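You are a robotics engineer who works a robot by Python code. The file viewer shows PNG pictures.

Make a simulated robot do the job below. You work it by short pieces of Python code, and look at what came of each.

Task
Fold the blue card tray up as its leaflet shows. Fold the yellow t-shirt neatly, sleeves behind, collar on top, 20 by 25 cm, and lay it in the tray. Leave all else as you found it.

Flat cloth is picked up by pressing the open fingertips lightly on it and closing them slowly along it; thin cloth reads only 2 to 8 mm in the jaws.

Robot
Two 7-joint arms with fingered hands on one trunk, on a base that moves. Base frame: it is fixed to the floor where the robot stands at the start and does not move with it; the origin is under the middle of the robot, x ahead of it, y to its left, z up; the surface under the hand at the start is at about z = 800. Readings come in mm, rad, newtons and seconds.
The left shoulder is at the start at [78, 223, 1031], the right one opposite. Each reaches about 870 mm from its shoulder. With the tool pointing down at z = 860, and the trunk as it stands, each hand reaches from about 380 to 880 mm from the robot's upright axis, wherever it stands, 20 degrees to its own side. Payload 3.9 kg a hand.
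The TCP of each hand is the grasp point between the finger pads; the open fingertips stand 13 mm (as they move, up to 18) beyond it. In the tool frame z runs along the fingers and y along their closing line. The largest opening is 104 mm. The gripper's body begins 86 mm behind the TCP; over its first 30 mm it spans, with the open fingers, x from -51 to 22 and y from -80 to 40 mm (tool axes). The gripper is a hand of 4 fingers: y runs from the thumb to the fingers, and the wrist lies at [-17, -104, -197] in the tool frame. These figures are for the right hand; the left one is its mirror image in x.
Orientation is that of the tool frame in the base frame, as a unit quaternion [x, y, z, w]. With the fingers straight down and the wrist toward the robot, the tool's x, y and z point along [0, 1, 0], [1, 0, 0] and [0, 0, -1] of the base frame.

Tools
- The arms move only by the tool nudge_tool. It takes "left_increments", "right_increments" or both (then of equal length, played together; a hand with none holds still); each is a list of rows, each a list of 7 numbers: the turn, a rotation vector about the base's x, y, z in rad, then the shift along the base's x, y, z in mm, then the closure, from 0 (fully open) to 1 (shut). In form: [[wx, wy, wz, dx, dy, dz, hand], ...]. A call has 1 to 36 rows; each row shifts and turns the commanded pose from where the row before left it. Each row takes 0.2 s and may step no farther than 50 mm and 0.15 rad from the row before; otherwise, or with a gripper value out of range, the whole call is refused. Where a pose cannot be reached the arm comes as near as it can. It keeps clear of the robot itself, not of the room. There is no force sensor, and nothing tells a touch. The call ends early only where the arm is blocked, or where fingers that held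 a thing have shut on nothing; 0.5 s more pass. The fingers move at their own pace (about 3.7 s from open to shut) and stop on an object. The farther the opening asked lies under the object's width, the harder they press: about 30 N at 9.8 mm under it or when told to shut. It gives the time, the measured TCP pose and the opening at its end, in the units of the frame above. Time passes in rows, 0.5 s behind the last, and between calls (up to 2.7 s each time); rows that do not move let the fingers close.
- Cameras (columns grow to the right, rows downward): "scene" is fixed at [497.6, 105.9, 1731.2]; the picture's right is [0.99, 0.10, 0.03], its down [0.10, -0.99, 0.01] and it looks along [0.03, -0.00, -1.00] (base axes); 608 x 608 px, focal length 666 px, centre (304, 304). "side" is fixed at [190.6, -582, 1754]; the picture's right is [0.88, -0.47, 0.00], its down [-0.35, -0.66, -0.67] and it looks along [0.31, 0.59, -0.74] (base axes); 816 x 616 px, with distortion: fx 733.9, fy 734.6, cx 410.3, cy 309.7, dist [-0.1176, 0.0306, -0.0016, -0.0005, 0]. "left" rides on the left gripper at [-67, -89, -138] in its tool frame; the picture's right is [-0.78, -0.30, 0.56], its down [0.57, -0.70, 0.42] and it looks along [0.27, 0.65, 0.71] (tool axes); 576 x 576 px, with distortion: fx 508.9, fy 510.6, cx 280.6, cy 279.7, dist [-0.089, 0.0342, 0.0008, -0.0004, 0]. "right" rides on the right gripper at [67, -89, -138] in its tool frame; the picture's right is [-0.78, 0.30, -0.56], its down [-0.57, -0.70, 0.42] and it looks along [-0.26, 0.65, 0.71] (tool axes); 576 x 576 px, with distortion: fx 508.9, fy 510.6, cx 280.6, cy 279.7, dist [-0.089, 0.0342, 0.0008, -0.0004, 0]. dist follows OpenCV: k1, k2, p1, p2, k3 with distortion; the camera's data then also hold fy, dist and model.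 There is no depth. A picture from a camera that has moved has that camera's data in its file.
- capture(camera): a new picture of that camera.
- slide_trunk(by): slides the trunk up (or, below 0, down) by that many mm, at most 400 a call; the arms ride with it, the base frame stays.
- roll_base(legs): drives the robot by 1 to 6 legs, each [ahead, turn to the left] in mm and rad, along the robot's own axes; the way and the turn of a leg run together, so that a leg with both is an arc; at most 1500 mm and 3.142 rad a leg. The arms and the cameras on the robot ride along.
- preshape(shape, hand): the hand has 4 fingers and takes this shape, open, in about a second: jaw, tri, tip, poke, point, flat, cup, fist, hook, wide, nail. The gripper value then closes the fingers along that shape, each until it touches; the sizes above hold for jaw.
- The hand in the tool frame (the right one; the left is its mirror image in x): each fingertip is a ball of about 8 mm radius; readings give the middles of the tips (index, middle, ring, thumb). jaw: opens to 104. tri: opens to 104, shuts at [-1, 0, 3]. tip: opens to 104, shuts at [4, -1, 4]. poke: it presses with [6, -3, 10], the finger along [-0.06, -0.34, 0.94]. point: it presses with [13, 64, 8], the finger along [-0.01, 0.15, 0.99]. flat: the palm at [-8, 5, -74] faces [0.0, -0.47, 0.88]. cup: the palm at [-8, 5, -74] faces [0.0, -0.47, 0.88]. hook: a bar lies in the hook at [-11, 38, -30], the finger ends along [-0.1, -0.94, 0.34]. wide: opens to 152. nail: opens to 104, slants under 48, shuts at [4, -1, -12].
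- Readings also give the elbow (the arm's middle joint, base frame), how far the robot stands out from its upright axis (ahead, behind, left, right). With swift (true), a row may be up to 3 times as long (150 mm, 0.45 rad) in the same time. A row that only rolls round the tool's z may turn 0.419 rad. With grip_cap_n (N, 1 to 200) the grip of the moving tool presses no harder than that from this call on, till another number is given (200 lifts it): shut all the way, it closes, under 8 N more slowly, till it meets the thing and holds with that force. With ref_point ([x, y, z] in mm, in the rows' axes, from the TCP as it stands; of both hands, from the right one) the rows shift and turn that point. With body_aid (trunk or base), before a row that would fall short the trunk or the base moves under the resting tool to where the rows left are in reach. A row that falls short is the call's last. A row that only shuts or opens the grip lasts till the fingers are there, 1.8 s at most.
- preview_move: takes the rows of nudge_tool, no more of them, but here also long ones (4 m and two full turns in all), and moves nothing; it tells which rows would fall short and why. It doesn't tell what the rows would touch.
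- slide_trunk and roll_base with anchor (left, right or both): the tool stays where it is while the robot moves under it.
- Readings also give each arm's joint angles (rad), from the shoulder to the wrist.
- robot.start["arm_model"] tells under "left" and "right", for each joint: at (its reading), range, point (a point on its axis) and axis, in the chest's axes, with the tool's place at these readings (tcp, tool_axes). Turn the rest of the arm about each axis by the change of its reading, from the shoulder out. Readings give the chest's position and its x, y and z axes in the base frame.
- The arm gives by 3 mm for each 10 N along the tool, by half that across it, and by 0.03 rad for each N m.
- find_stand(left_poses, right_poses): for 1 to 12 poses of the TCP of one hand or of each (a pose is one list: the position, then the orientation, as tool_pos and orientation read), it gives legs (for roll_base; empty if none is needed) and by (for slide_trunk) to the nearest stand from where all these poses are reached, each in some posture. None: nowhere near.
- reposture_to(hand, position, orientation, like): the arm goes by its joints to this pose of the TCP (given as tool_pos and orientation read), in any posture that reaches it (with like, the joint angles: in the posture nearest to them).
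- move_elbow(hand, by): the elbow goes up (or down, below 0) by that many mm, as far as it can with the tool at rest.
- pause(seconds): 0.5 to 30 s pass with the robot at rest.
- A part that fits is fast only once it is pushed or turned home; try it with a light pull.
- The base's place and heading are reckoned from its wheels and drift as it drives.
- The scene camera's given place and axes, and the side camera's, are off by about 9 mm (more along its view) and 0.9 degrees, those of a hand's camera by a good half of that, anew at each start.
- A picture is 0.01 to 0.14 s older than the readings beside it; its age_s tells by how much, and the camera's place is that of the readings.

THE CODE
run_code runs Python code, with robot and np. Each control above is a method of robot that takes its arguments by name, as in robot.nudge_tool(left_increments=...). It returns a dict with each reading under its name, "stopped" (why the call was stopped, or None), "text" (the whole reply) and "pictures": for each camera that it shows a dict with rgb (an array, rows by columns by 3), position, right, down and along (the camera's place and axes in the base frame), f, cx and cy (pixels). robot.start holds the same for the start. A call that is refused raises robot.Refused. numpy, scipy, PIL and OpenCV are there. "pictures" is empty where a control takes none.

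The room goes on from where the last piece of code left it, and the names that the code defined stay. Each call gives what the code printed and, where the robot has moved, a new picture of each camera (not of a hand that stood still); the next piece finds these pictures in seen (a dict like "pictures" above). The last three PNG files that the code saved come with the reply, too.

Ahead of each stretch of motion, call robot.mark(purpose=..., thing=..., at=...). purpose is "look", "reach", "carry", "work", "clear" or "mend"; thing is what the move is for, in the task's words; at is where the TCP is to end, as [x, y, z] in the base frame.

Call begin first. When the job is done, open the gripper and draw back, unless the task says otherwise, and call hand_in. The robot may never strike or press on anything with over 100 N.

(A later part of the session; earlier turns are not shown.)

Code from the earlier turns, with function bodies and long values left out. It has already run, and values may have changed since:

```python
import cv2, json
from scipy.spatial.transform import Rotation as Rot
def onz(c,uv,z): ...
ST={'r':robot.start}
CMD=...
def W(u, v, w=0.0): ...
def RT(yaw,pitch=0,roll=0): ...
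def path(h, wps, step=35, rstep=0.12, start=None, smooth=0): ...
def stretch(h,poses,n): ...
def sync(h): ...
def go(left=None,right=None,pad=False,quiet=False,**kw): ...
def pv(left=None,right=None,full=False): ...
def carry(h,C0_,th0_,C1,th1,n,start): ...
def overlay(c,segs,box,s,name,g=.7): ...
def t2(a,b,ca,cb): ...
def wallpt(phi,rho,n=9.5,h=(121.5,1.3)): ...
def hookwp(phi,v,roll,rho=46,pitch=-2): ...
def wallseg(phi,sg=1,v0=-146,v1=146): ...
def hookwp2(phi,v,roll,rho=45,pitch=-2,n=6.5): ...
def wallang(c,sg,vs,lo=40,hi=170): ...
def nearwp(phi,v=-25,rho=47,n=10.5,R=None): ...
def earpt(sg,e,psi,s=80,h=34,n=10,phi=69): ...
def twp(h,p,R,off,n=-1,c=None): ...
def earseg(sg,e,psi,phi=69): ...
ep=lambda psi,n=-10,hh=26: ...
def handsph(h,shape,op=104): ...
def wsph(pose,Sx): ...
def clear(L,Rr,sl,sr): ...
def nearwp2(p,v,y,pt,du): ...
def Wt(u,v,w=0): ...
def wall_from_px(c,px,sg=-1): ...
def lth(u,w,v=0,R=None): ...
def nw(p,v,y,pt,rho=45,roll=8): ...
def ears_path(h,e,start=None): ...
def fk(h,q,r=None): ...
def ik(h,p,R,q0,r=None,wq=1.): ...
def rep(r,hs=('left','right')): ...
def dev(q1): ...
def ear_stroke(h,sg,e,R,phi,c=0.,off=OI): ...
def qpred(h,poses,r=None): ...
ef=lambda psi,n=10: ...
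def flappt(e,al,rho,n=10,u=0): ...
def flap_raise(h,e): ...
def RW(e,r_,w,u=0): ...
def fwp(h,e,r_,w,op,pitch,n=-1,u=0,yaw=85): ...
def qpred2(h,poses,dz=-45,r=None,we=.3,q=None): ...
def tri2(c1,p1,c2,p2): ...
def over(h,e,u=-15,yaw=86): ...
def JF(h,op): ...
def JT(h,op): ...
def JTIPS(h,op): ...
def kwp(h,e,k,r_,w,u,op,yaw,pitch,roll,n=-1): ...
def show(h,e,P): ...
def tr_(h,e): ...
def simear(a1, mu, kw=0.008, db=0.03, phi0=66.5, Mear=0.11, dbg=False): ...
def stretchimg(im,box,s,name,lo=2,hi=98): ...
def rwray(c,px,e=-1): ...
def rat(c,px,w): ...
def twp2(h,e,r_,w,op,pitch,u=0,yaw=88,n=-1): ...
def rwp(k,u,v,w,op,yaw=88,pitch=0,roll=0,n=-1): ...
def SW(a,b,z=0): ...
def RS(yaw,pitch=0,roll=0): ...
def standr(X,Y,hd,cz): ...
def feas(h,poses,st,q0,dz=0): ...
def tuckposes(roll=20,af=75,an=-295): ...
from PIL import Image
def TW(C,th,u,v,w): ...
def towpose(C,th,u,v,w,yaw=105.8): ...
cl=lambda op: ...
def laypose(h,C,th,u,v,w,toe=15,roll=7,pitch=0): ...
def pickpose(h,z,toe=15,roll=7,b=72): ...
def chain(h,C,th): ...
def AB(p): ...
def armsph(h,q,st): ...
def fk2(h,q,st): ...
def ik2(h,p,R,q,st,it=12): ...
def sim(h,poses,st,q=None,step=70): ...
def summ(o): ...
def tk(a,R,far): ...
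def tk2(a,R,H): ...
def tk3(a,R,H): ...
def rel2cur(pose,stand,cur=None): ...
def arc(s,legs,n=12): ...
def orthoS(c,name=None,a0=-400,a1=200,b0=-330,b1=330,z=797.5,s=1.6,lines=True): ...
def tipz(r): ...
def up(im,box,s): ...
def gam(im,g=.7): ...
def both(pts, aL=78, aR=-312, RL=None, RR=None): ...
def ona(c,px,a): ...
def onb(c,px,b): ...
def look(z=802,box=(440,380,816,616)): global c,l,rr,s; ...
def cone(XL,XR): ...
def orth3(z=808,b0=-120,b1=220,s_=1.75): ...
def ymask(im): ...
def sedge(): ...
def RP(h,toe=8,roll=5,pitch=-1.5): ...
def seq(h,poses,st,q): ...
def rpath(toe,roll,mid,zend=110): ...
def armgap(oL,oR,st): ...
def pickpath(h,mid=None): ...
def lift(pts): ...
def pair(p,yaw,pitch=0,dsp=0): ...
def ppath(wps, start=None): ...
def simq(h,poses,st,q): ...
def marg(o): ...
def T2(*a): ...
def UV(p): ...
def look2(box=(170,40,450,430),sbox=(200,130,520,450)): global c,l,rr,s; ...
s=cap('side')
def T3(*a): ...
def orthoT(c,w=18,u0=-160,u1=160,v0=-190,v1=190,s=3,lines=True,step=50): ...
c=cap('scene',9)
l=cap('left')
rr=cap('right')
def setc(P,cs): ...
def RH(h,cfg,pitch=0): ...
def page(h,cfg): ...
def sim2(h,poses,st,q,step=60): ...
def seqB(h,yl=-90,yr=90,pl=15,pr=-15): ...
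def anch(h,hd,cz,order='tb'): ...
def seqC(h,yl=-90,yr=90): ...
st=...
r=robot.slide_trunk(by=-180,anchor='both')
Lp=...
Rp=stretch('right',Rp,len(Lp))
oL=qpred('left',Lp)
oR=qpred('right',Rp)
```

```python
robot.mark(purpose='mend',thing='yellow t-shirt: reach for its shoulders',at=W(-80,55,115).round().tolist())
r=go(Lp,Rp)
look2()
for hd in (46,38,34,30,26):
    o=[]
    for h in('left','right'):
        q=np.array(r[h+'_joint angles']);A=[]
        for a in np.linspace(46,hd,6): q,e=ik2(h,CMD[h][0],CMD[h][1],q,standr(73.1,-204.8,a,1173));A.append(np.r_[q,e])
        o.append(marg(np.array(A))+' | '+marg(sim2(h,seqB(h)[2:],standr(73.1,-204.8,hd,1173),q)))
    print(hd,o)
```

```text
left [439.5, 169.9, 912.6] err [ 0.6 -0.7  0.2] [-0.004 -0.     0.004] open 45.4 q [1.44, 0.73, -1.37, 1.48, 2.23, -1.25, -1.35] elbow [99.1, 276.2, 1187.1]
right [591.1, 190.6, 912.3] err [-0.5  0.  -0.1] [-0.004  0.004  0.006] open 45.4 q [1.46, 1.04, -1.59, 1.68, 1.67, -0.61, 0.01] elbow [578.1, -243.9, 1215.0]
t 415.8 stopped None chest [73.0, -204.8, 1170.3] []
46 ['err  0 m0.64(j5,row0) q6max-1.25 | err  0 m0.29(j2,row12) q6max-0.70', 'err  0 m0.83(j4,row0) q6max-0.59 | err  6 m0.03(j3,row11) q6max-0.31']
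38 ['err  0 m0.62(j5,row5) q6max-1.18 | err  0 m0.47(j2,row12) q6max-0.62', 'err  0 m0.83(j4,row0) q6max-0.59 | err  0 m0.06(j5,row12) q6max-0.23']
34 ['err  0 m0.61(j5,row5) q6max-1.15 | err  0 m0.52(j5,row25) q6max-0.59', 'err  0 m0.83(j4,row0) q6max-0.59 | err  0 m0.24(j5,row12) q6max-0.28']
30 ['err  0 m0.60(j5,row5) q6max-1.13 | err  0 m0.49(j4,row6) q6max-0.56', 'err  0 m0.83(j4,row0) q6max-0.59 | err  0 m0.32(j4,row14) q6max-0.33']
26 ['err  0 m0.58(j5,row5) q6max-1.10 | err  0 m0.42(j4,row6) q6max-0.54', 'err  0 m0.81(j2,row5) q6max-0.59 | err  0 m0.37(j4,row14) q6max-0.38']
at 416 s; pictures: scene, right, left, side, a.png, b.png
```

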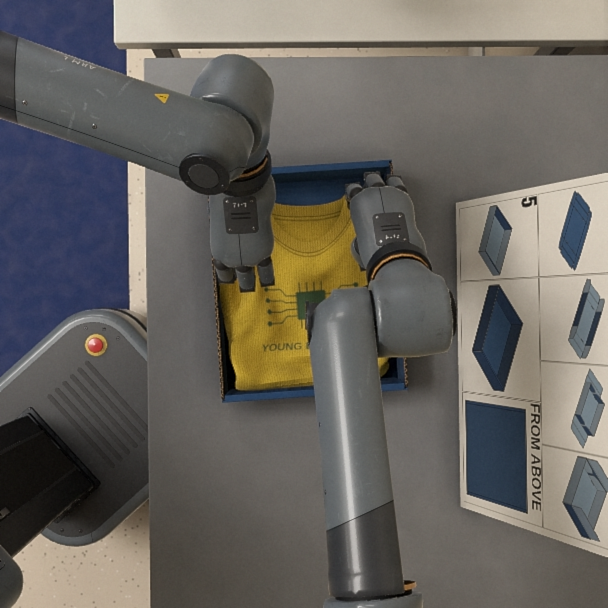

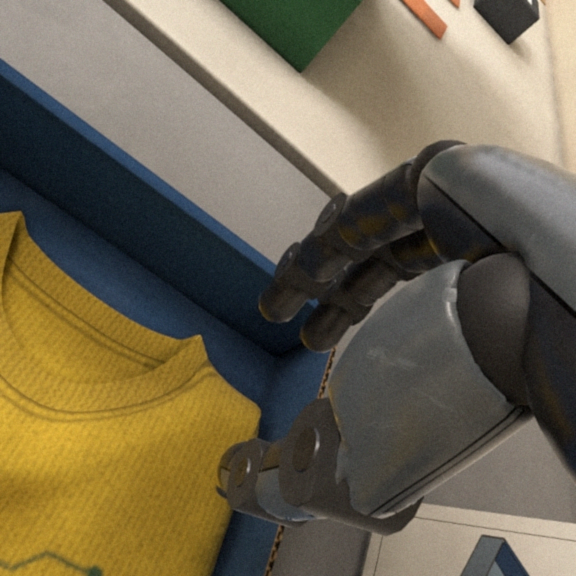

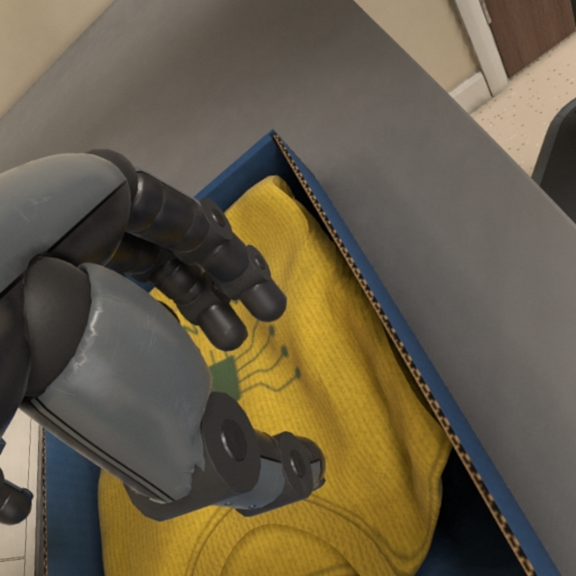

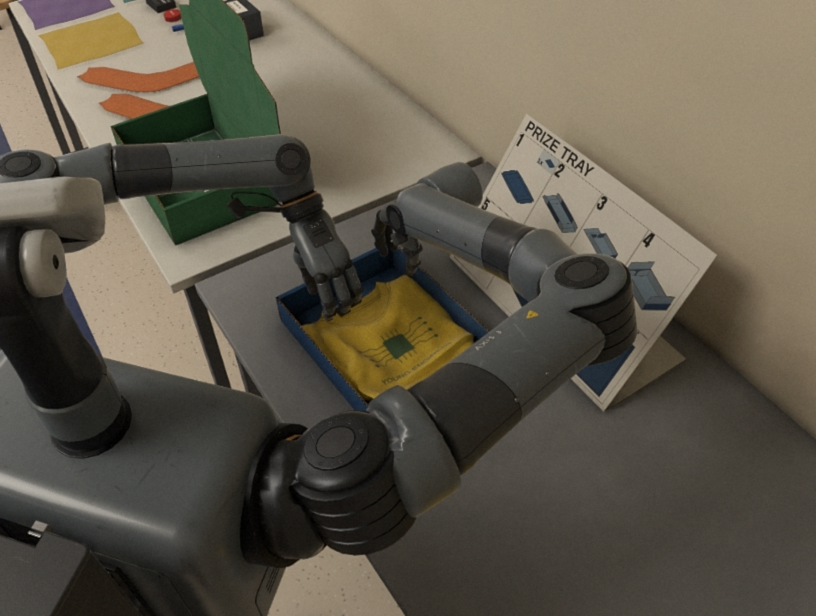

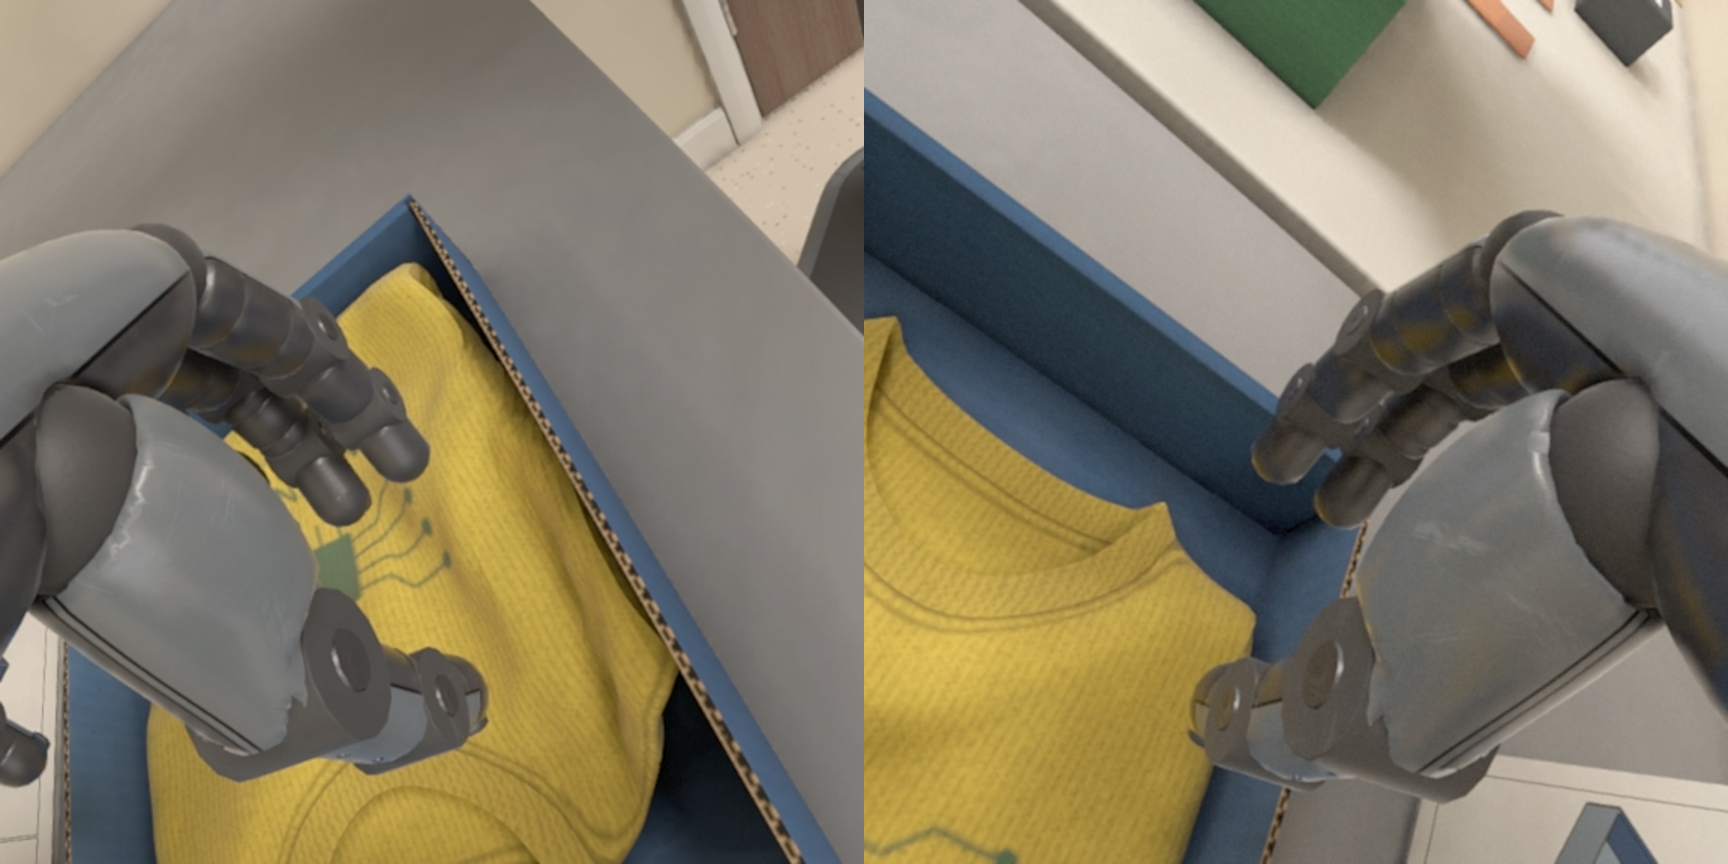

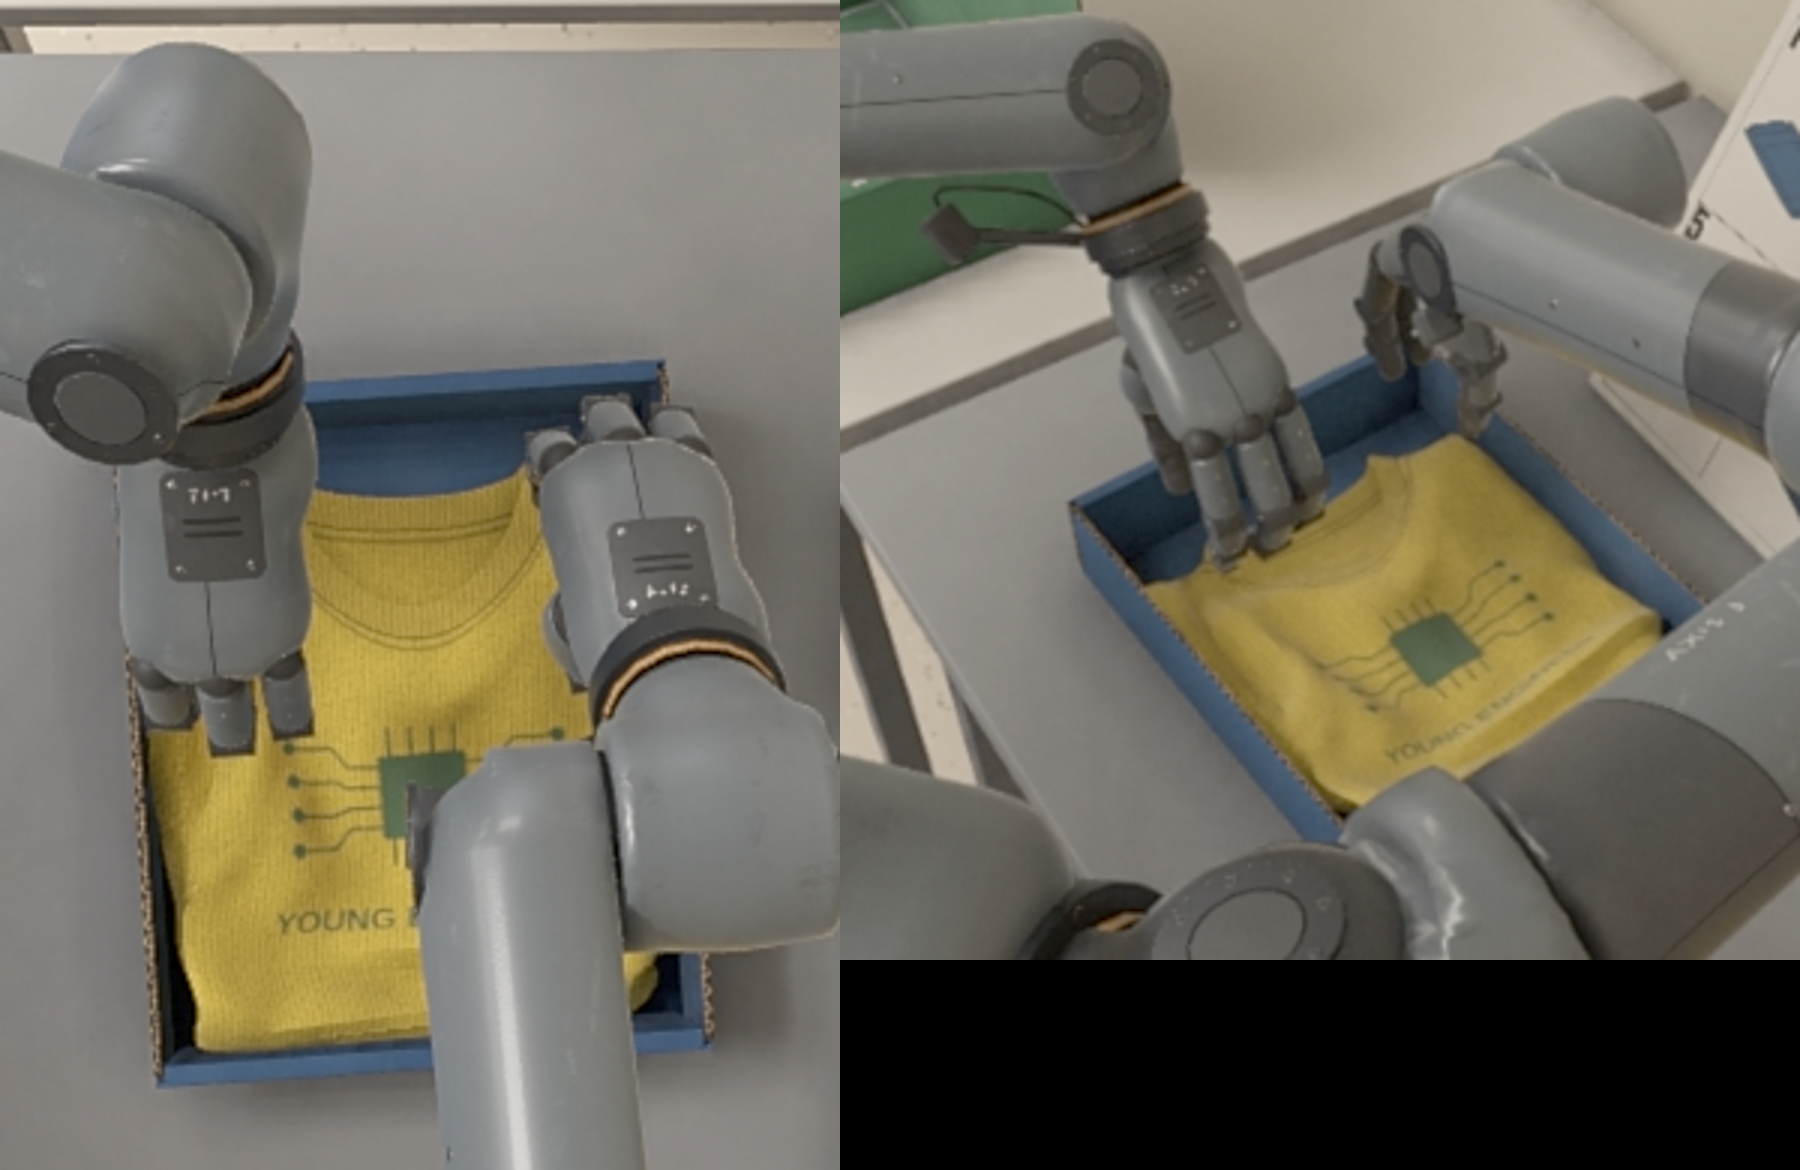

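```python
l0,r0,c0,s0_=l,rr,c,s
robot.mark(purpose='mend',thing='yellow t-shirt: stand for turning its top half back',at=CMD['left'][0].round().tolist())
r=robot.roll_base(legs=[[0,-0.31]],anchor='both');ST['r']=r;rep(r);print(r['robot x, y, heading'])
sync('left');sync('right')
look2()
def drift(a,b,z,roi):
    # match features between two hand-cam pictures on plane z
    g0=cv2.cvtColor(a['rgb'],cv2.COLOR_RGB2GRAY);g1=cv2.cvtColor(b['rgb'],cv2.COLOR_RGB2GRAY)
    p0=np.array(roi,np.float32).reshape(-1,1,2)
    p1,st_,_=cv2.calcOpticalFlowPyrLK(g0,g1,p0,None,winSize=(21,21),maxLevel=3)
    A=onz(a,p0[:,0].tolist(),z);B=onz(b,p1[:,0].tolist(),z)
    print(np.c_[p0[:,0],p1[:,0],UV(A)[:,:2],(B-A)[:,:2]].round(1));return A,B
A1,B1=drift(l0,l,857,[(273,131)]);A2,B2=drift(l0,l,815,[(297,372),(284,350),(272,330)]);A3,B3=drift(r0,rr,806,[(200,336),(20,212),(260,408),(90,571)])
```

```text
left [439.0, 170.5, 911.6] err [ 0.1 -0.1 -0.8] [-0.004 -0.004 -0.002] open 45.4 q [1.31, 1.26, -1.37, 1.83, 2.26, -1.12, -1.3] elbow [107.2, 314.1, 1210.0]
right [590.8, 192.2, 911.5] err [-0.8  1.6 -0.9] [-0.002 -0.004 -0.   ] open 45.4 q [1.51, 0.48, -1.47, 1.26, 1.76, -0.74, -0.22] elbow [522.9, -239.9, 1182.0]
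t 419.3 stopped None chest [73.1, -204.6, 1171.2] []
[72.6, -206.1, 0.496]
[[ 273.   131.   269.8  128.7 -114.5 -140.4   -0.1   -1.4]]
[[297.  372.  295.4 369.9 -51.2  -3.2  -0.3  -0.5]
 [284.  350.  282.3 347.8 -48.5 -21.   -0.3  -0.7]
 [272.  330.  270.7 330.1 -45.7 -38.5  -0.3   0.9]]
[[200.  336.  198.7 335.3  66.5 120.2   0.    1.1]
 [ 20.  212.   17.1 210.1 -48.1 121.7  -0.3   1. ]
 [260.  408.  258.9 407.2 116.3 102.4   0.    1.3]
 [ 90.  571.   89.1 572.9  70.   -4.6   0.4   0.8]]
at 419 s; pictures: scene, side, a.png, b.png
```

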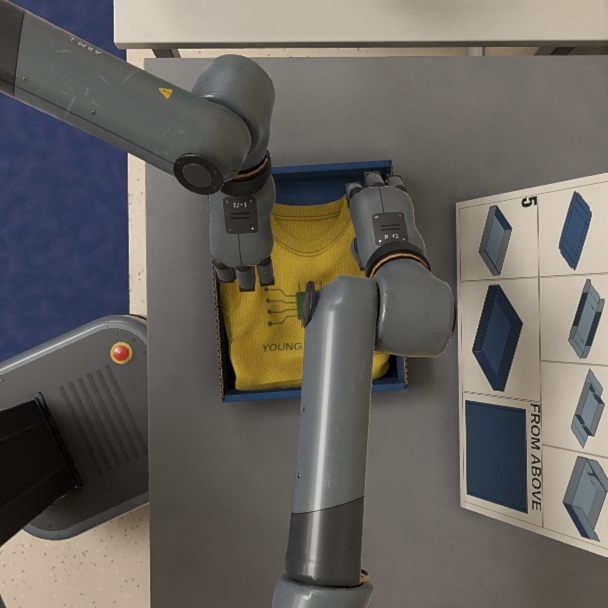

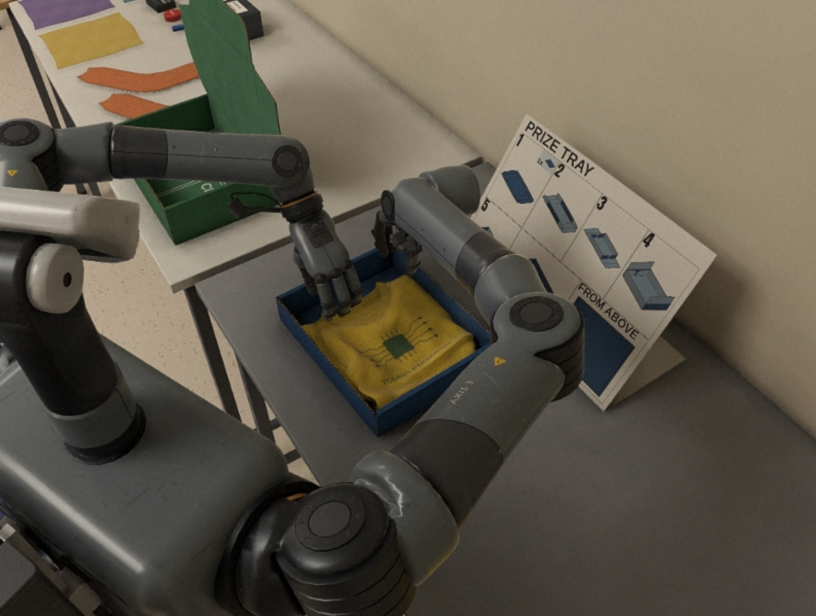

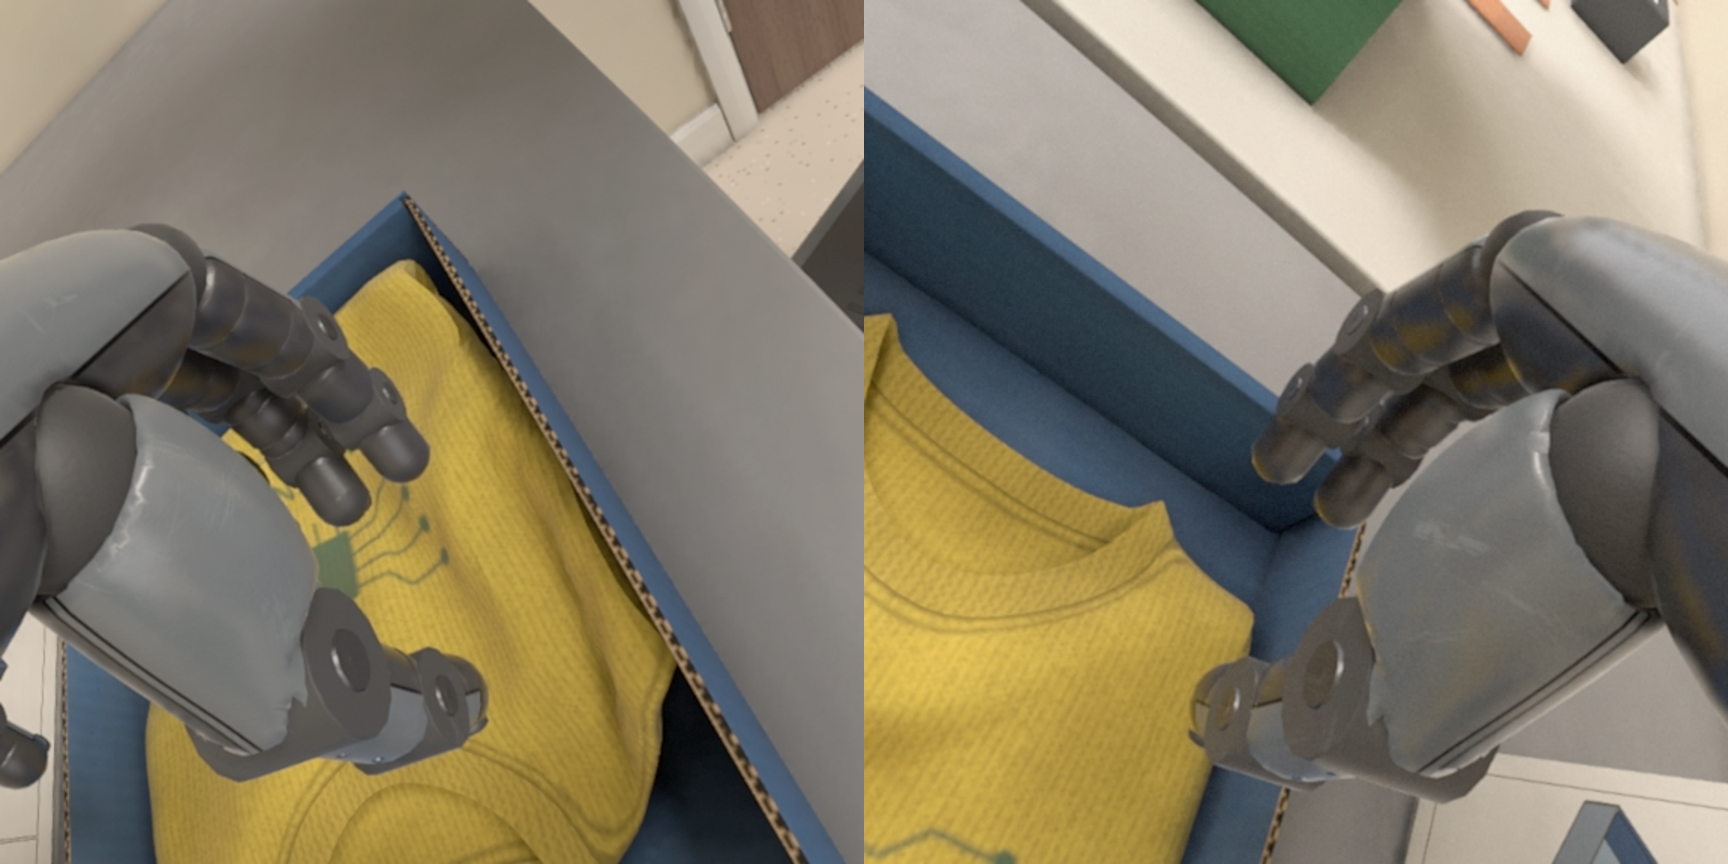

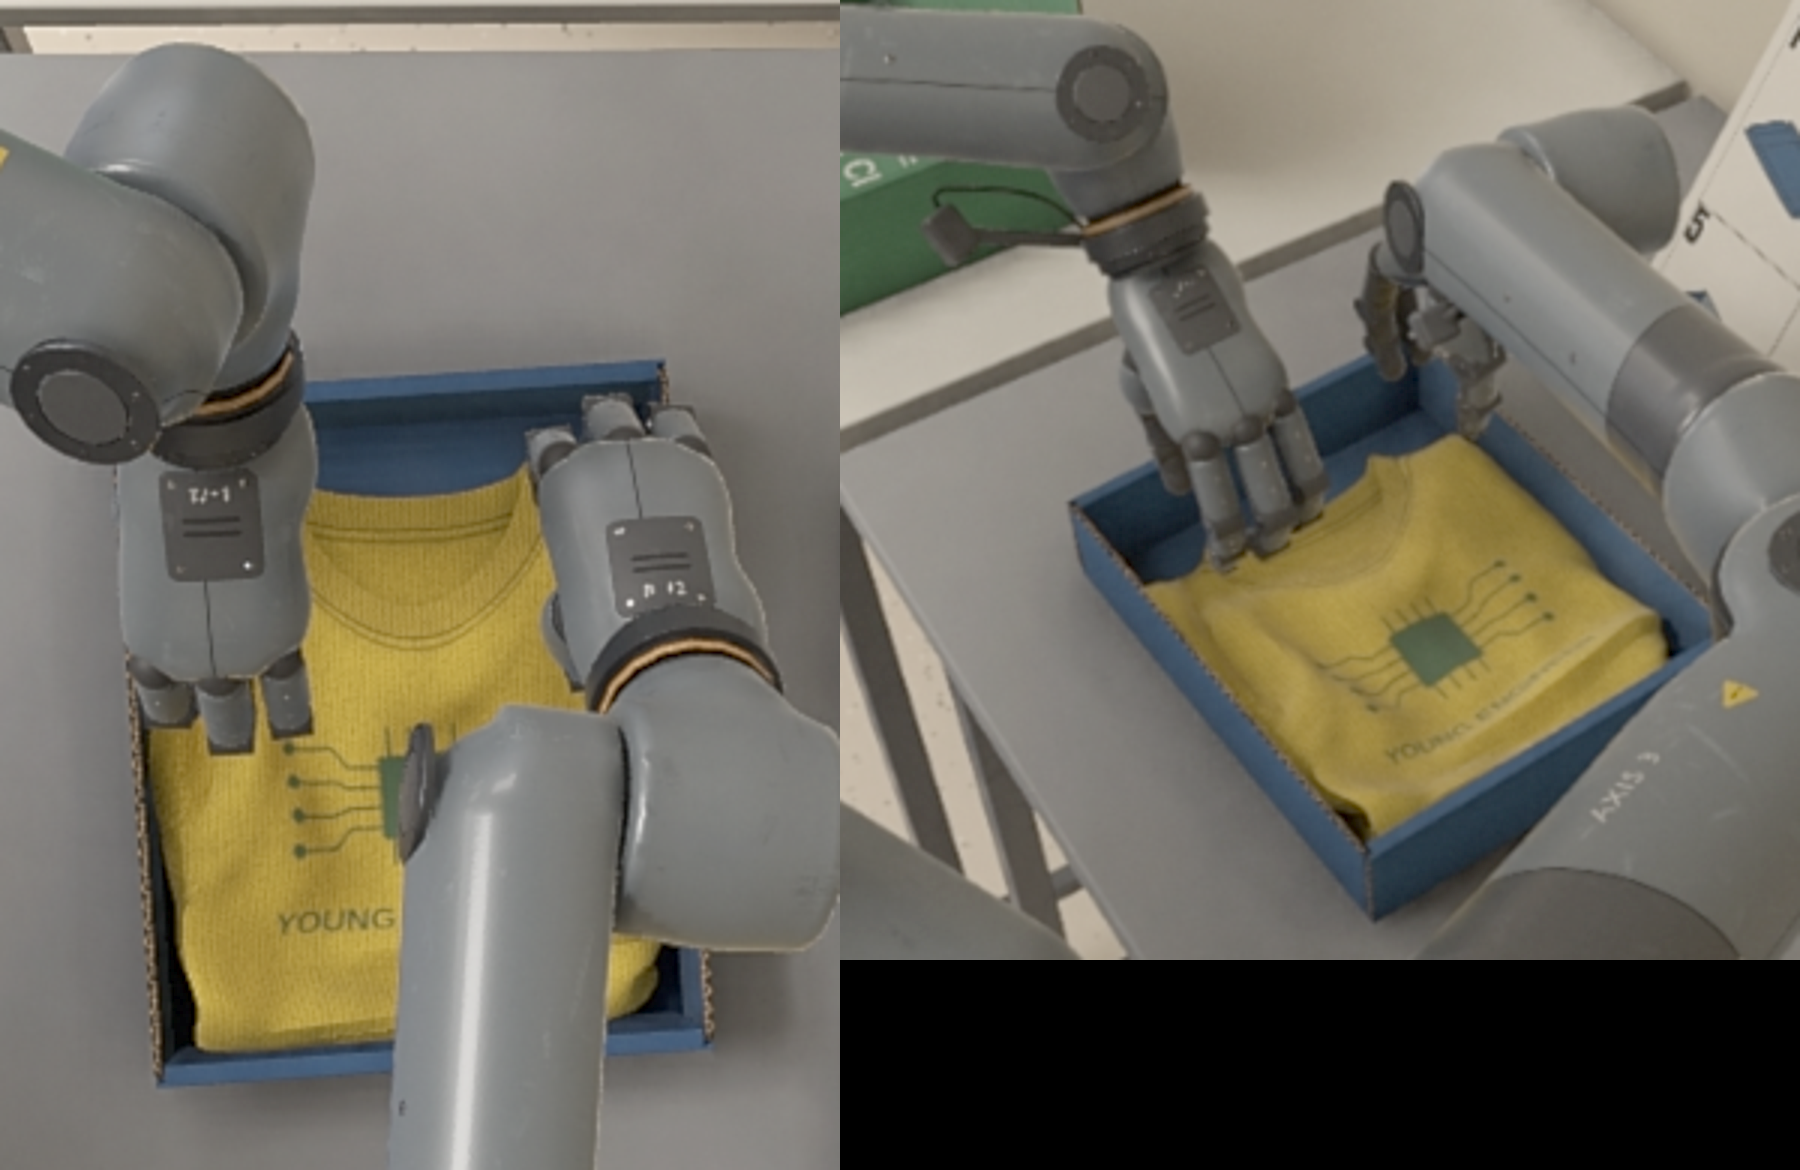

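```python
A=orthoT(l,12,-150,50,-20,160,4,step=20);B=orthoT(rr,12,-50,150,-20,160,4,step=20)
Image.fromarray(gam(np.hstack([A,B]))).save('a.png')
A=orthoT(l,60,-150,50,-20,160,4,step=20);B=orthoT(rr,60,-50,150,-20,160,4,step=20)
Image.fromarray(gam(np.hstack([A,B]))).save('b.png')
for h in('left','right'):
    R=Rot.from_quat(r[h+'_orientation']).as_matrix();print(h,UV(np.array(r[h+'_tool_pos'])+np.array(r[h+'_fingertips'])@R.T).round(1).tolist())
```

```text
left [[-90.2, 24.0, 110.5], [-69.1, 23.8, 110.2], [-48.1, 23.8, 115.3], [-80.1, 86.9, 111.3]]
right [[63.6, 86.9, 110.1], [84.8, 87.9, 109.7], [106.3, 87.2, 113.7], [73.7, 24.5, 112.0]]
at 419 s; pictures: a.png, b.png
```

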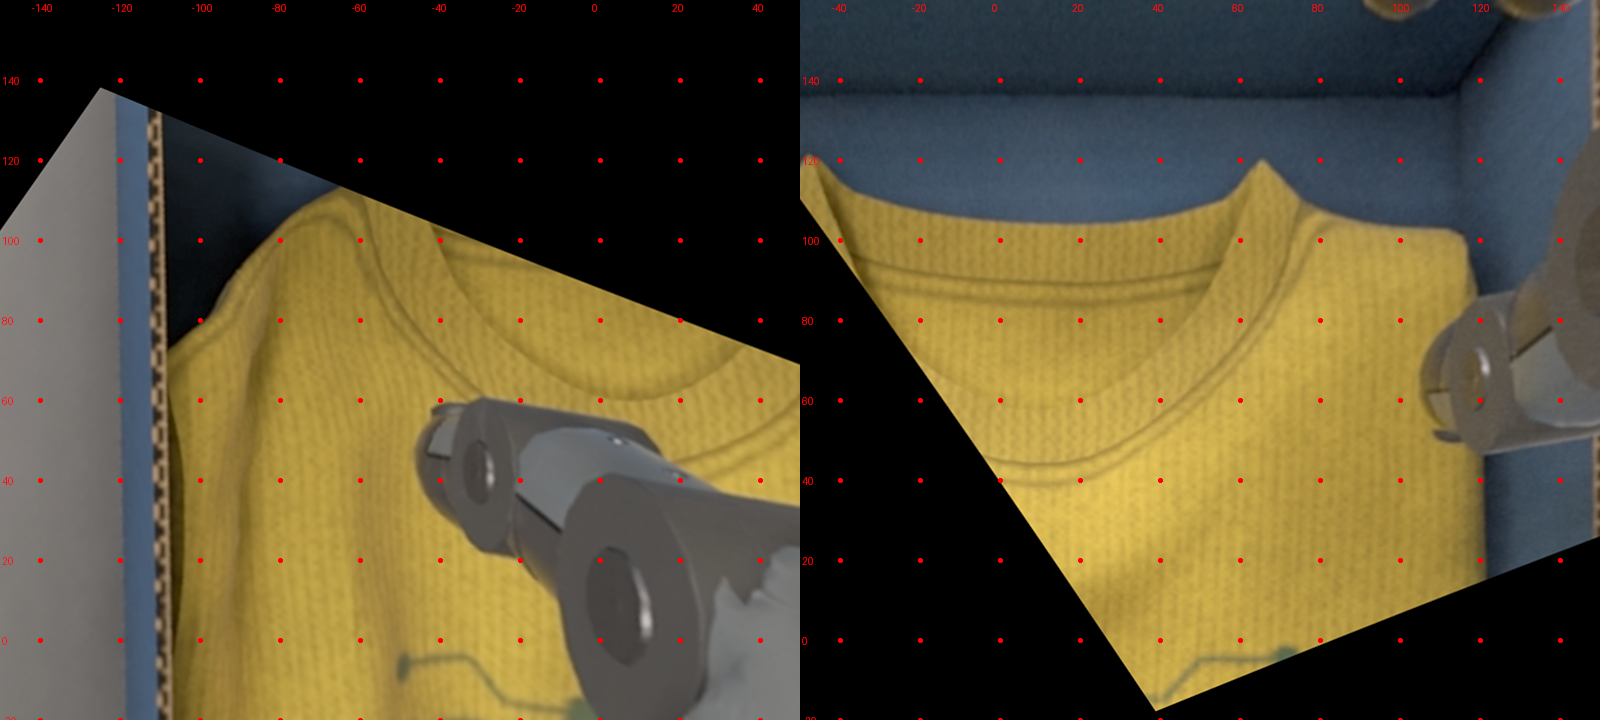

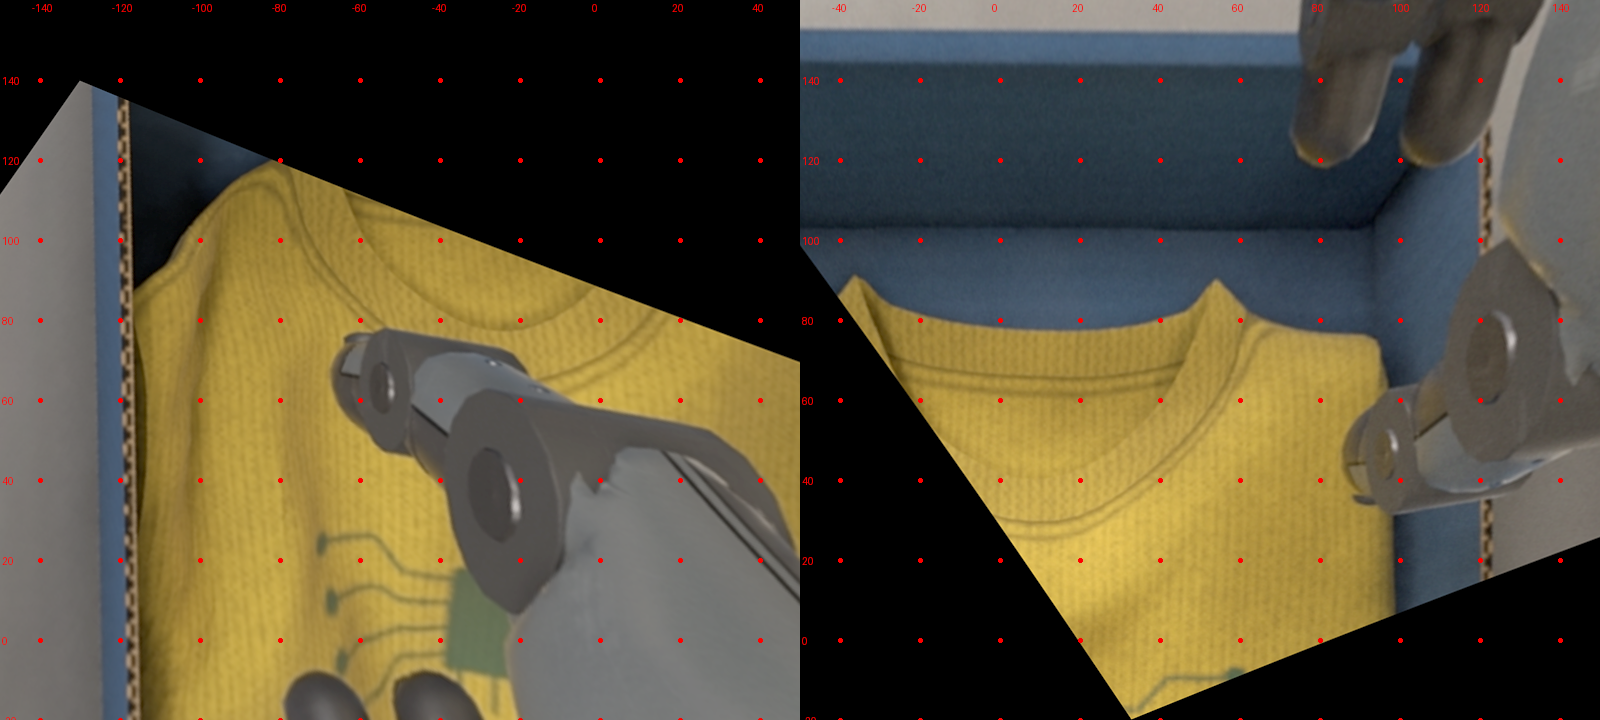

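```python
robot.mark(purpose='mend',thing='yellow t-shirt: pinch both shoulders',at=W(-77,66,18).round().tolist())
RL0=RT(-90,-4.5);RR0=RT(90,2.5)
def tipsUV(r):
    for h in('left','right'):
        R=Rot.from_quat(r[h+'_orientation']).as_matrix();T=np.array(r[h+'_tool_pos'])+np.array(r[h+'_fingertips'])@R.T
        print(h,'tips u,v,z',np.c_[UV(T)[:,:2],T[:,2]].round(1).tolist())
wl=814.8+3.2-797.4;wr=814.8+3.1-797.4
Lp=path('left',[(W(-77,66,55),RL0,cl(42),25),(W(-77,66,wl+8),None,None,14),(W(-77,66,wl-2),None,None,5)])
Rp=path('right',[(W(70,66,55),RR0,cl(42),25),(W(70,66,wr+8),None,None,14),(W(70,66,wr-2),None,None,5)])
r=go(Lp,Rp);tipsUV(r);look2()
```

```text
left [440.0, 181.3, 818.1] err [-0.4 -0.6  2.1] [ 0.004  0.001 -0.002] open 41.6 q [1.15, 1.12, -1.4, 1.63, 2.27, -1.07, -1.51] elbow [125.9, 309.1, 1159.1]
right [585.4, 201.0, 819.1] err [-0.8  0.   3.2] [-0.002  0.001  0.002] open 41.8 q [1.4, 0.29, -1.51, 1.01, 1.75, -0.7, -0.33] elbow [499.0, -204.0, 1131.0]
t 421.0 stopped None chest [71.8, -205.5, 1170.4] []
left tips u,v,z [[-86.5, 36.7, 815.5], [-66.8, 35.8, 815.9], [-45.0, 36.8, 820.0], [-77.4, 95.5, 813.2]]
right tips u,v,z [[60.3, 95.4, 814.3], [79.8, 94.3, 813.1], [101.7, 95.7, 817.2], [69.1, 36.1, 817.6]]
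at 421 s; pictures: scene, right, left, side, a.png, b.png
```

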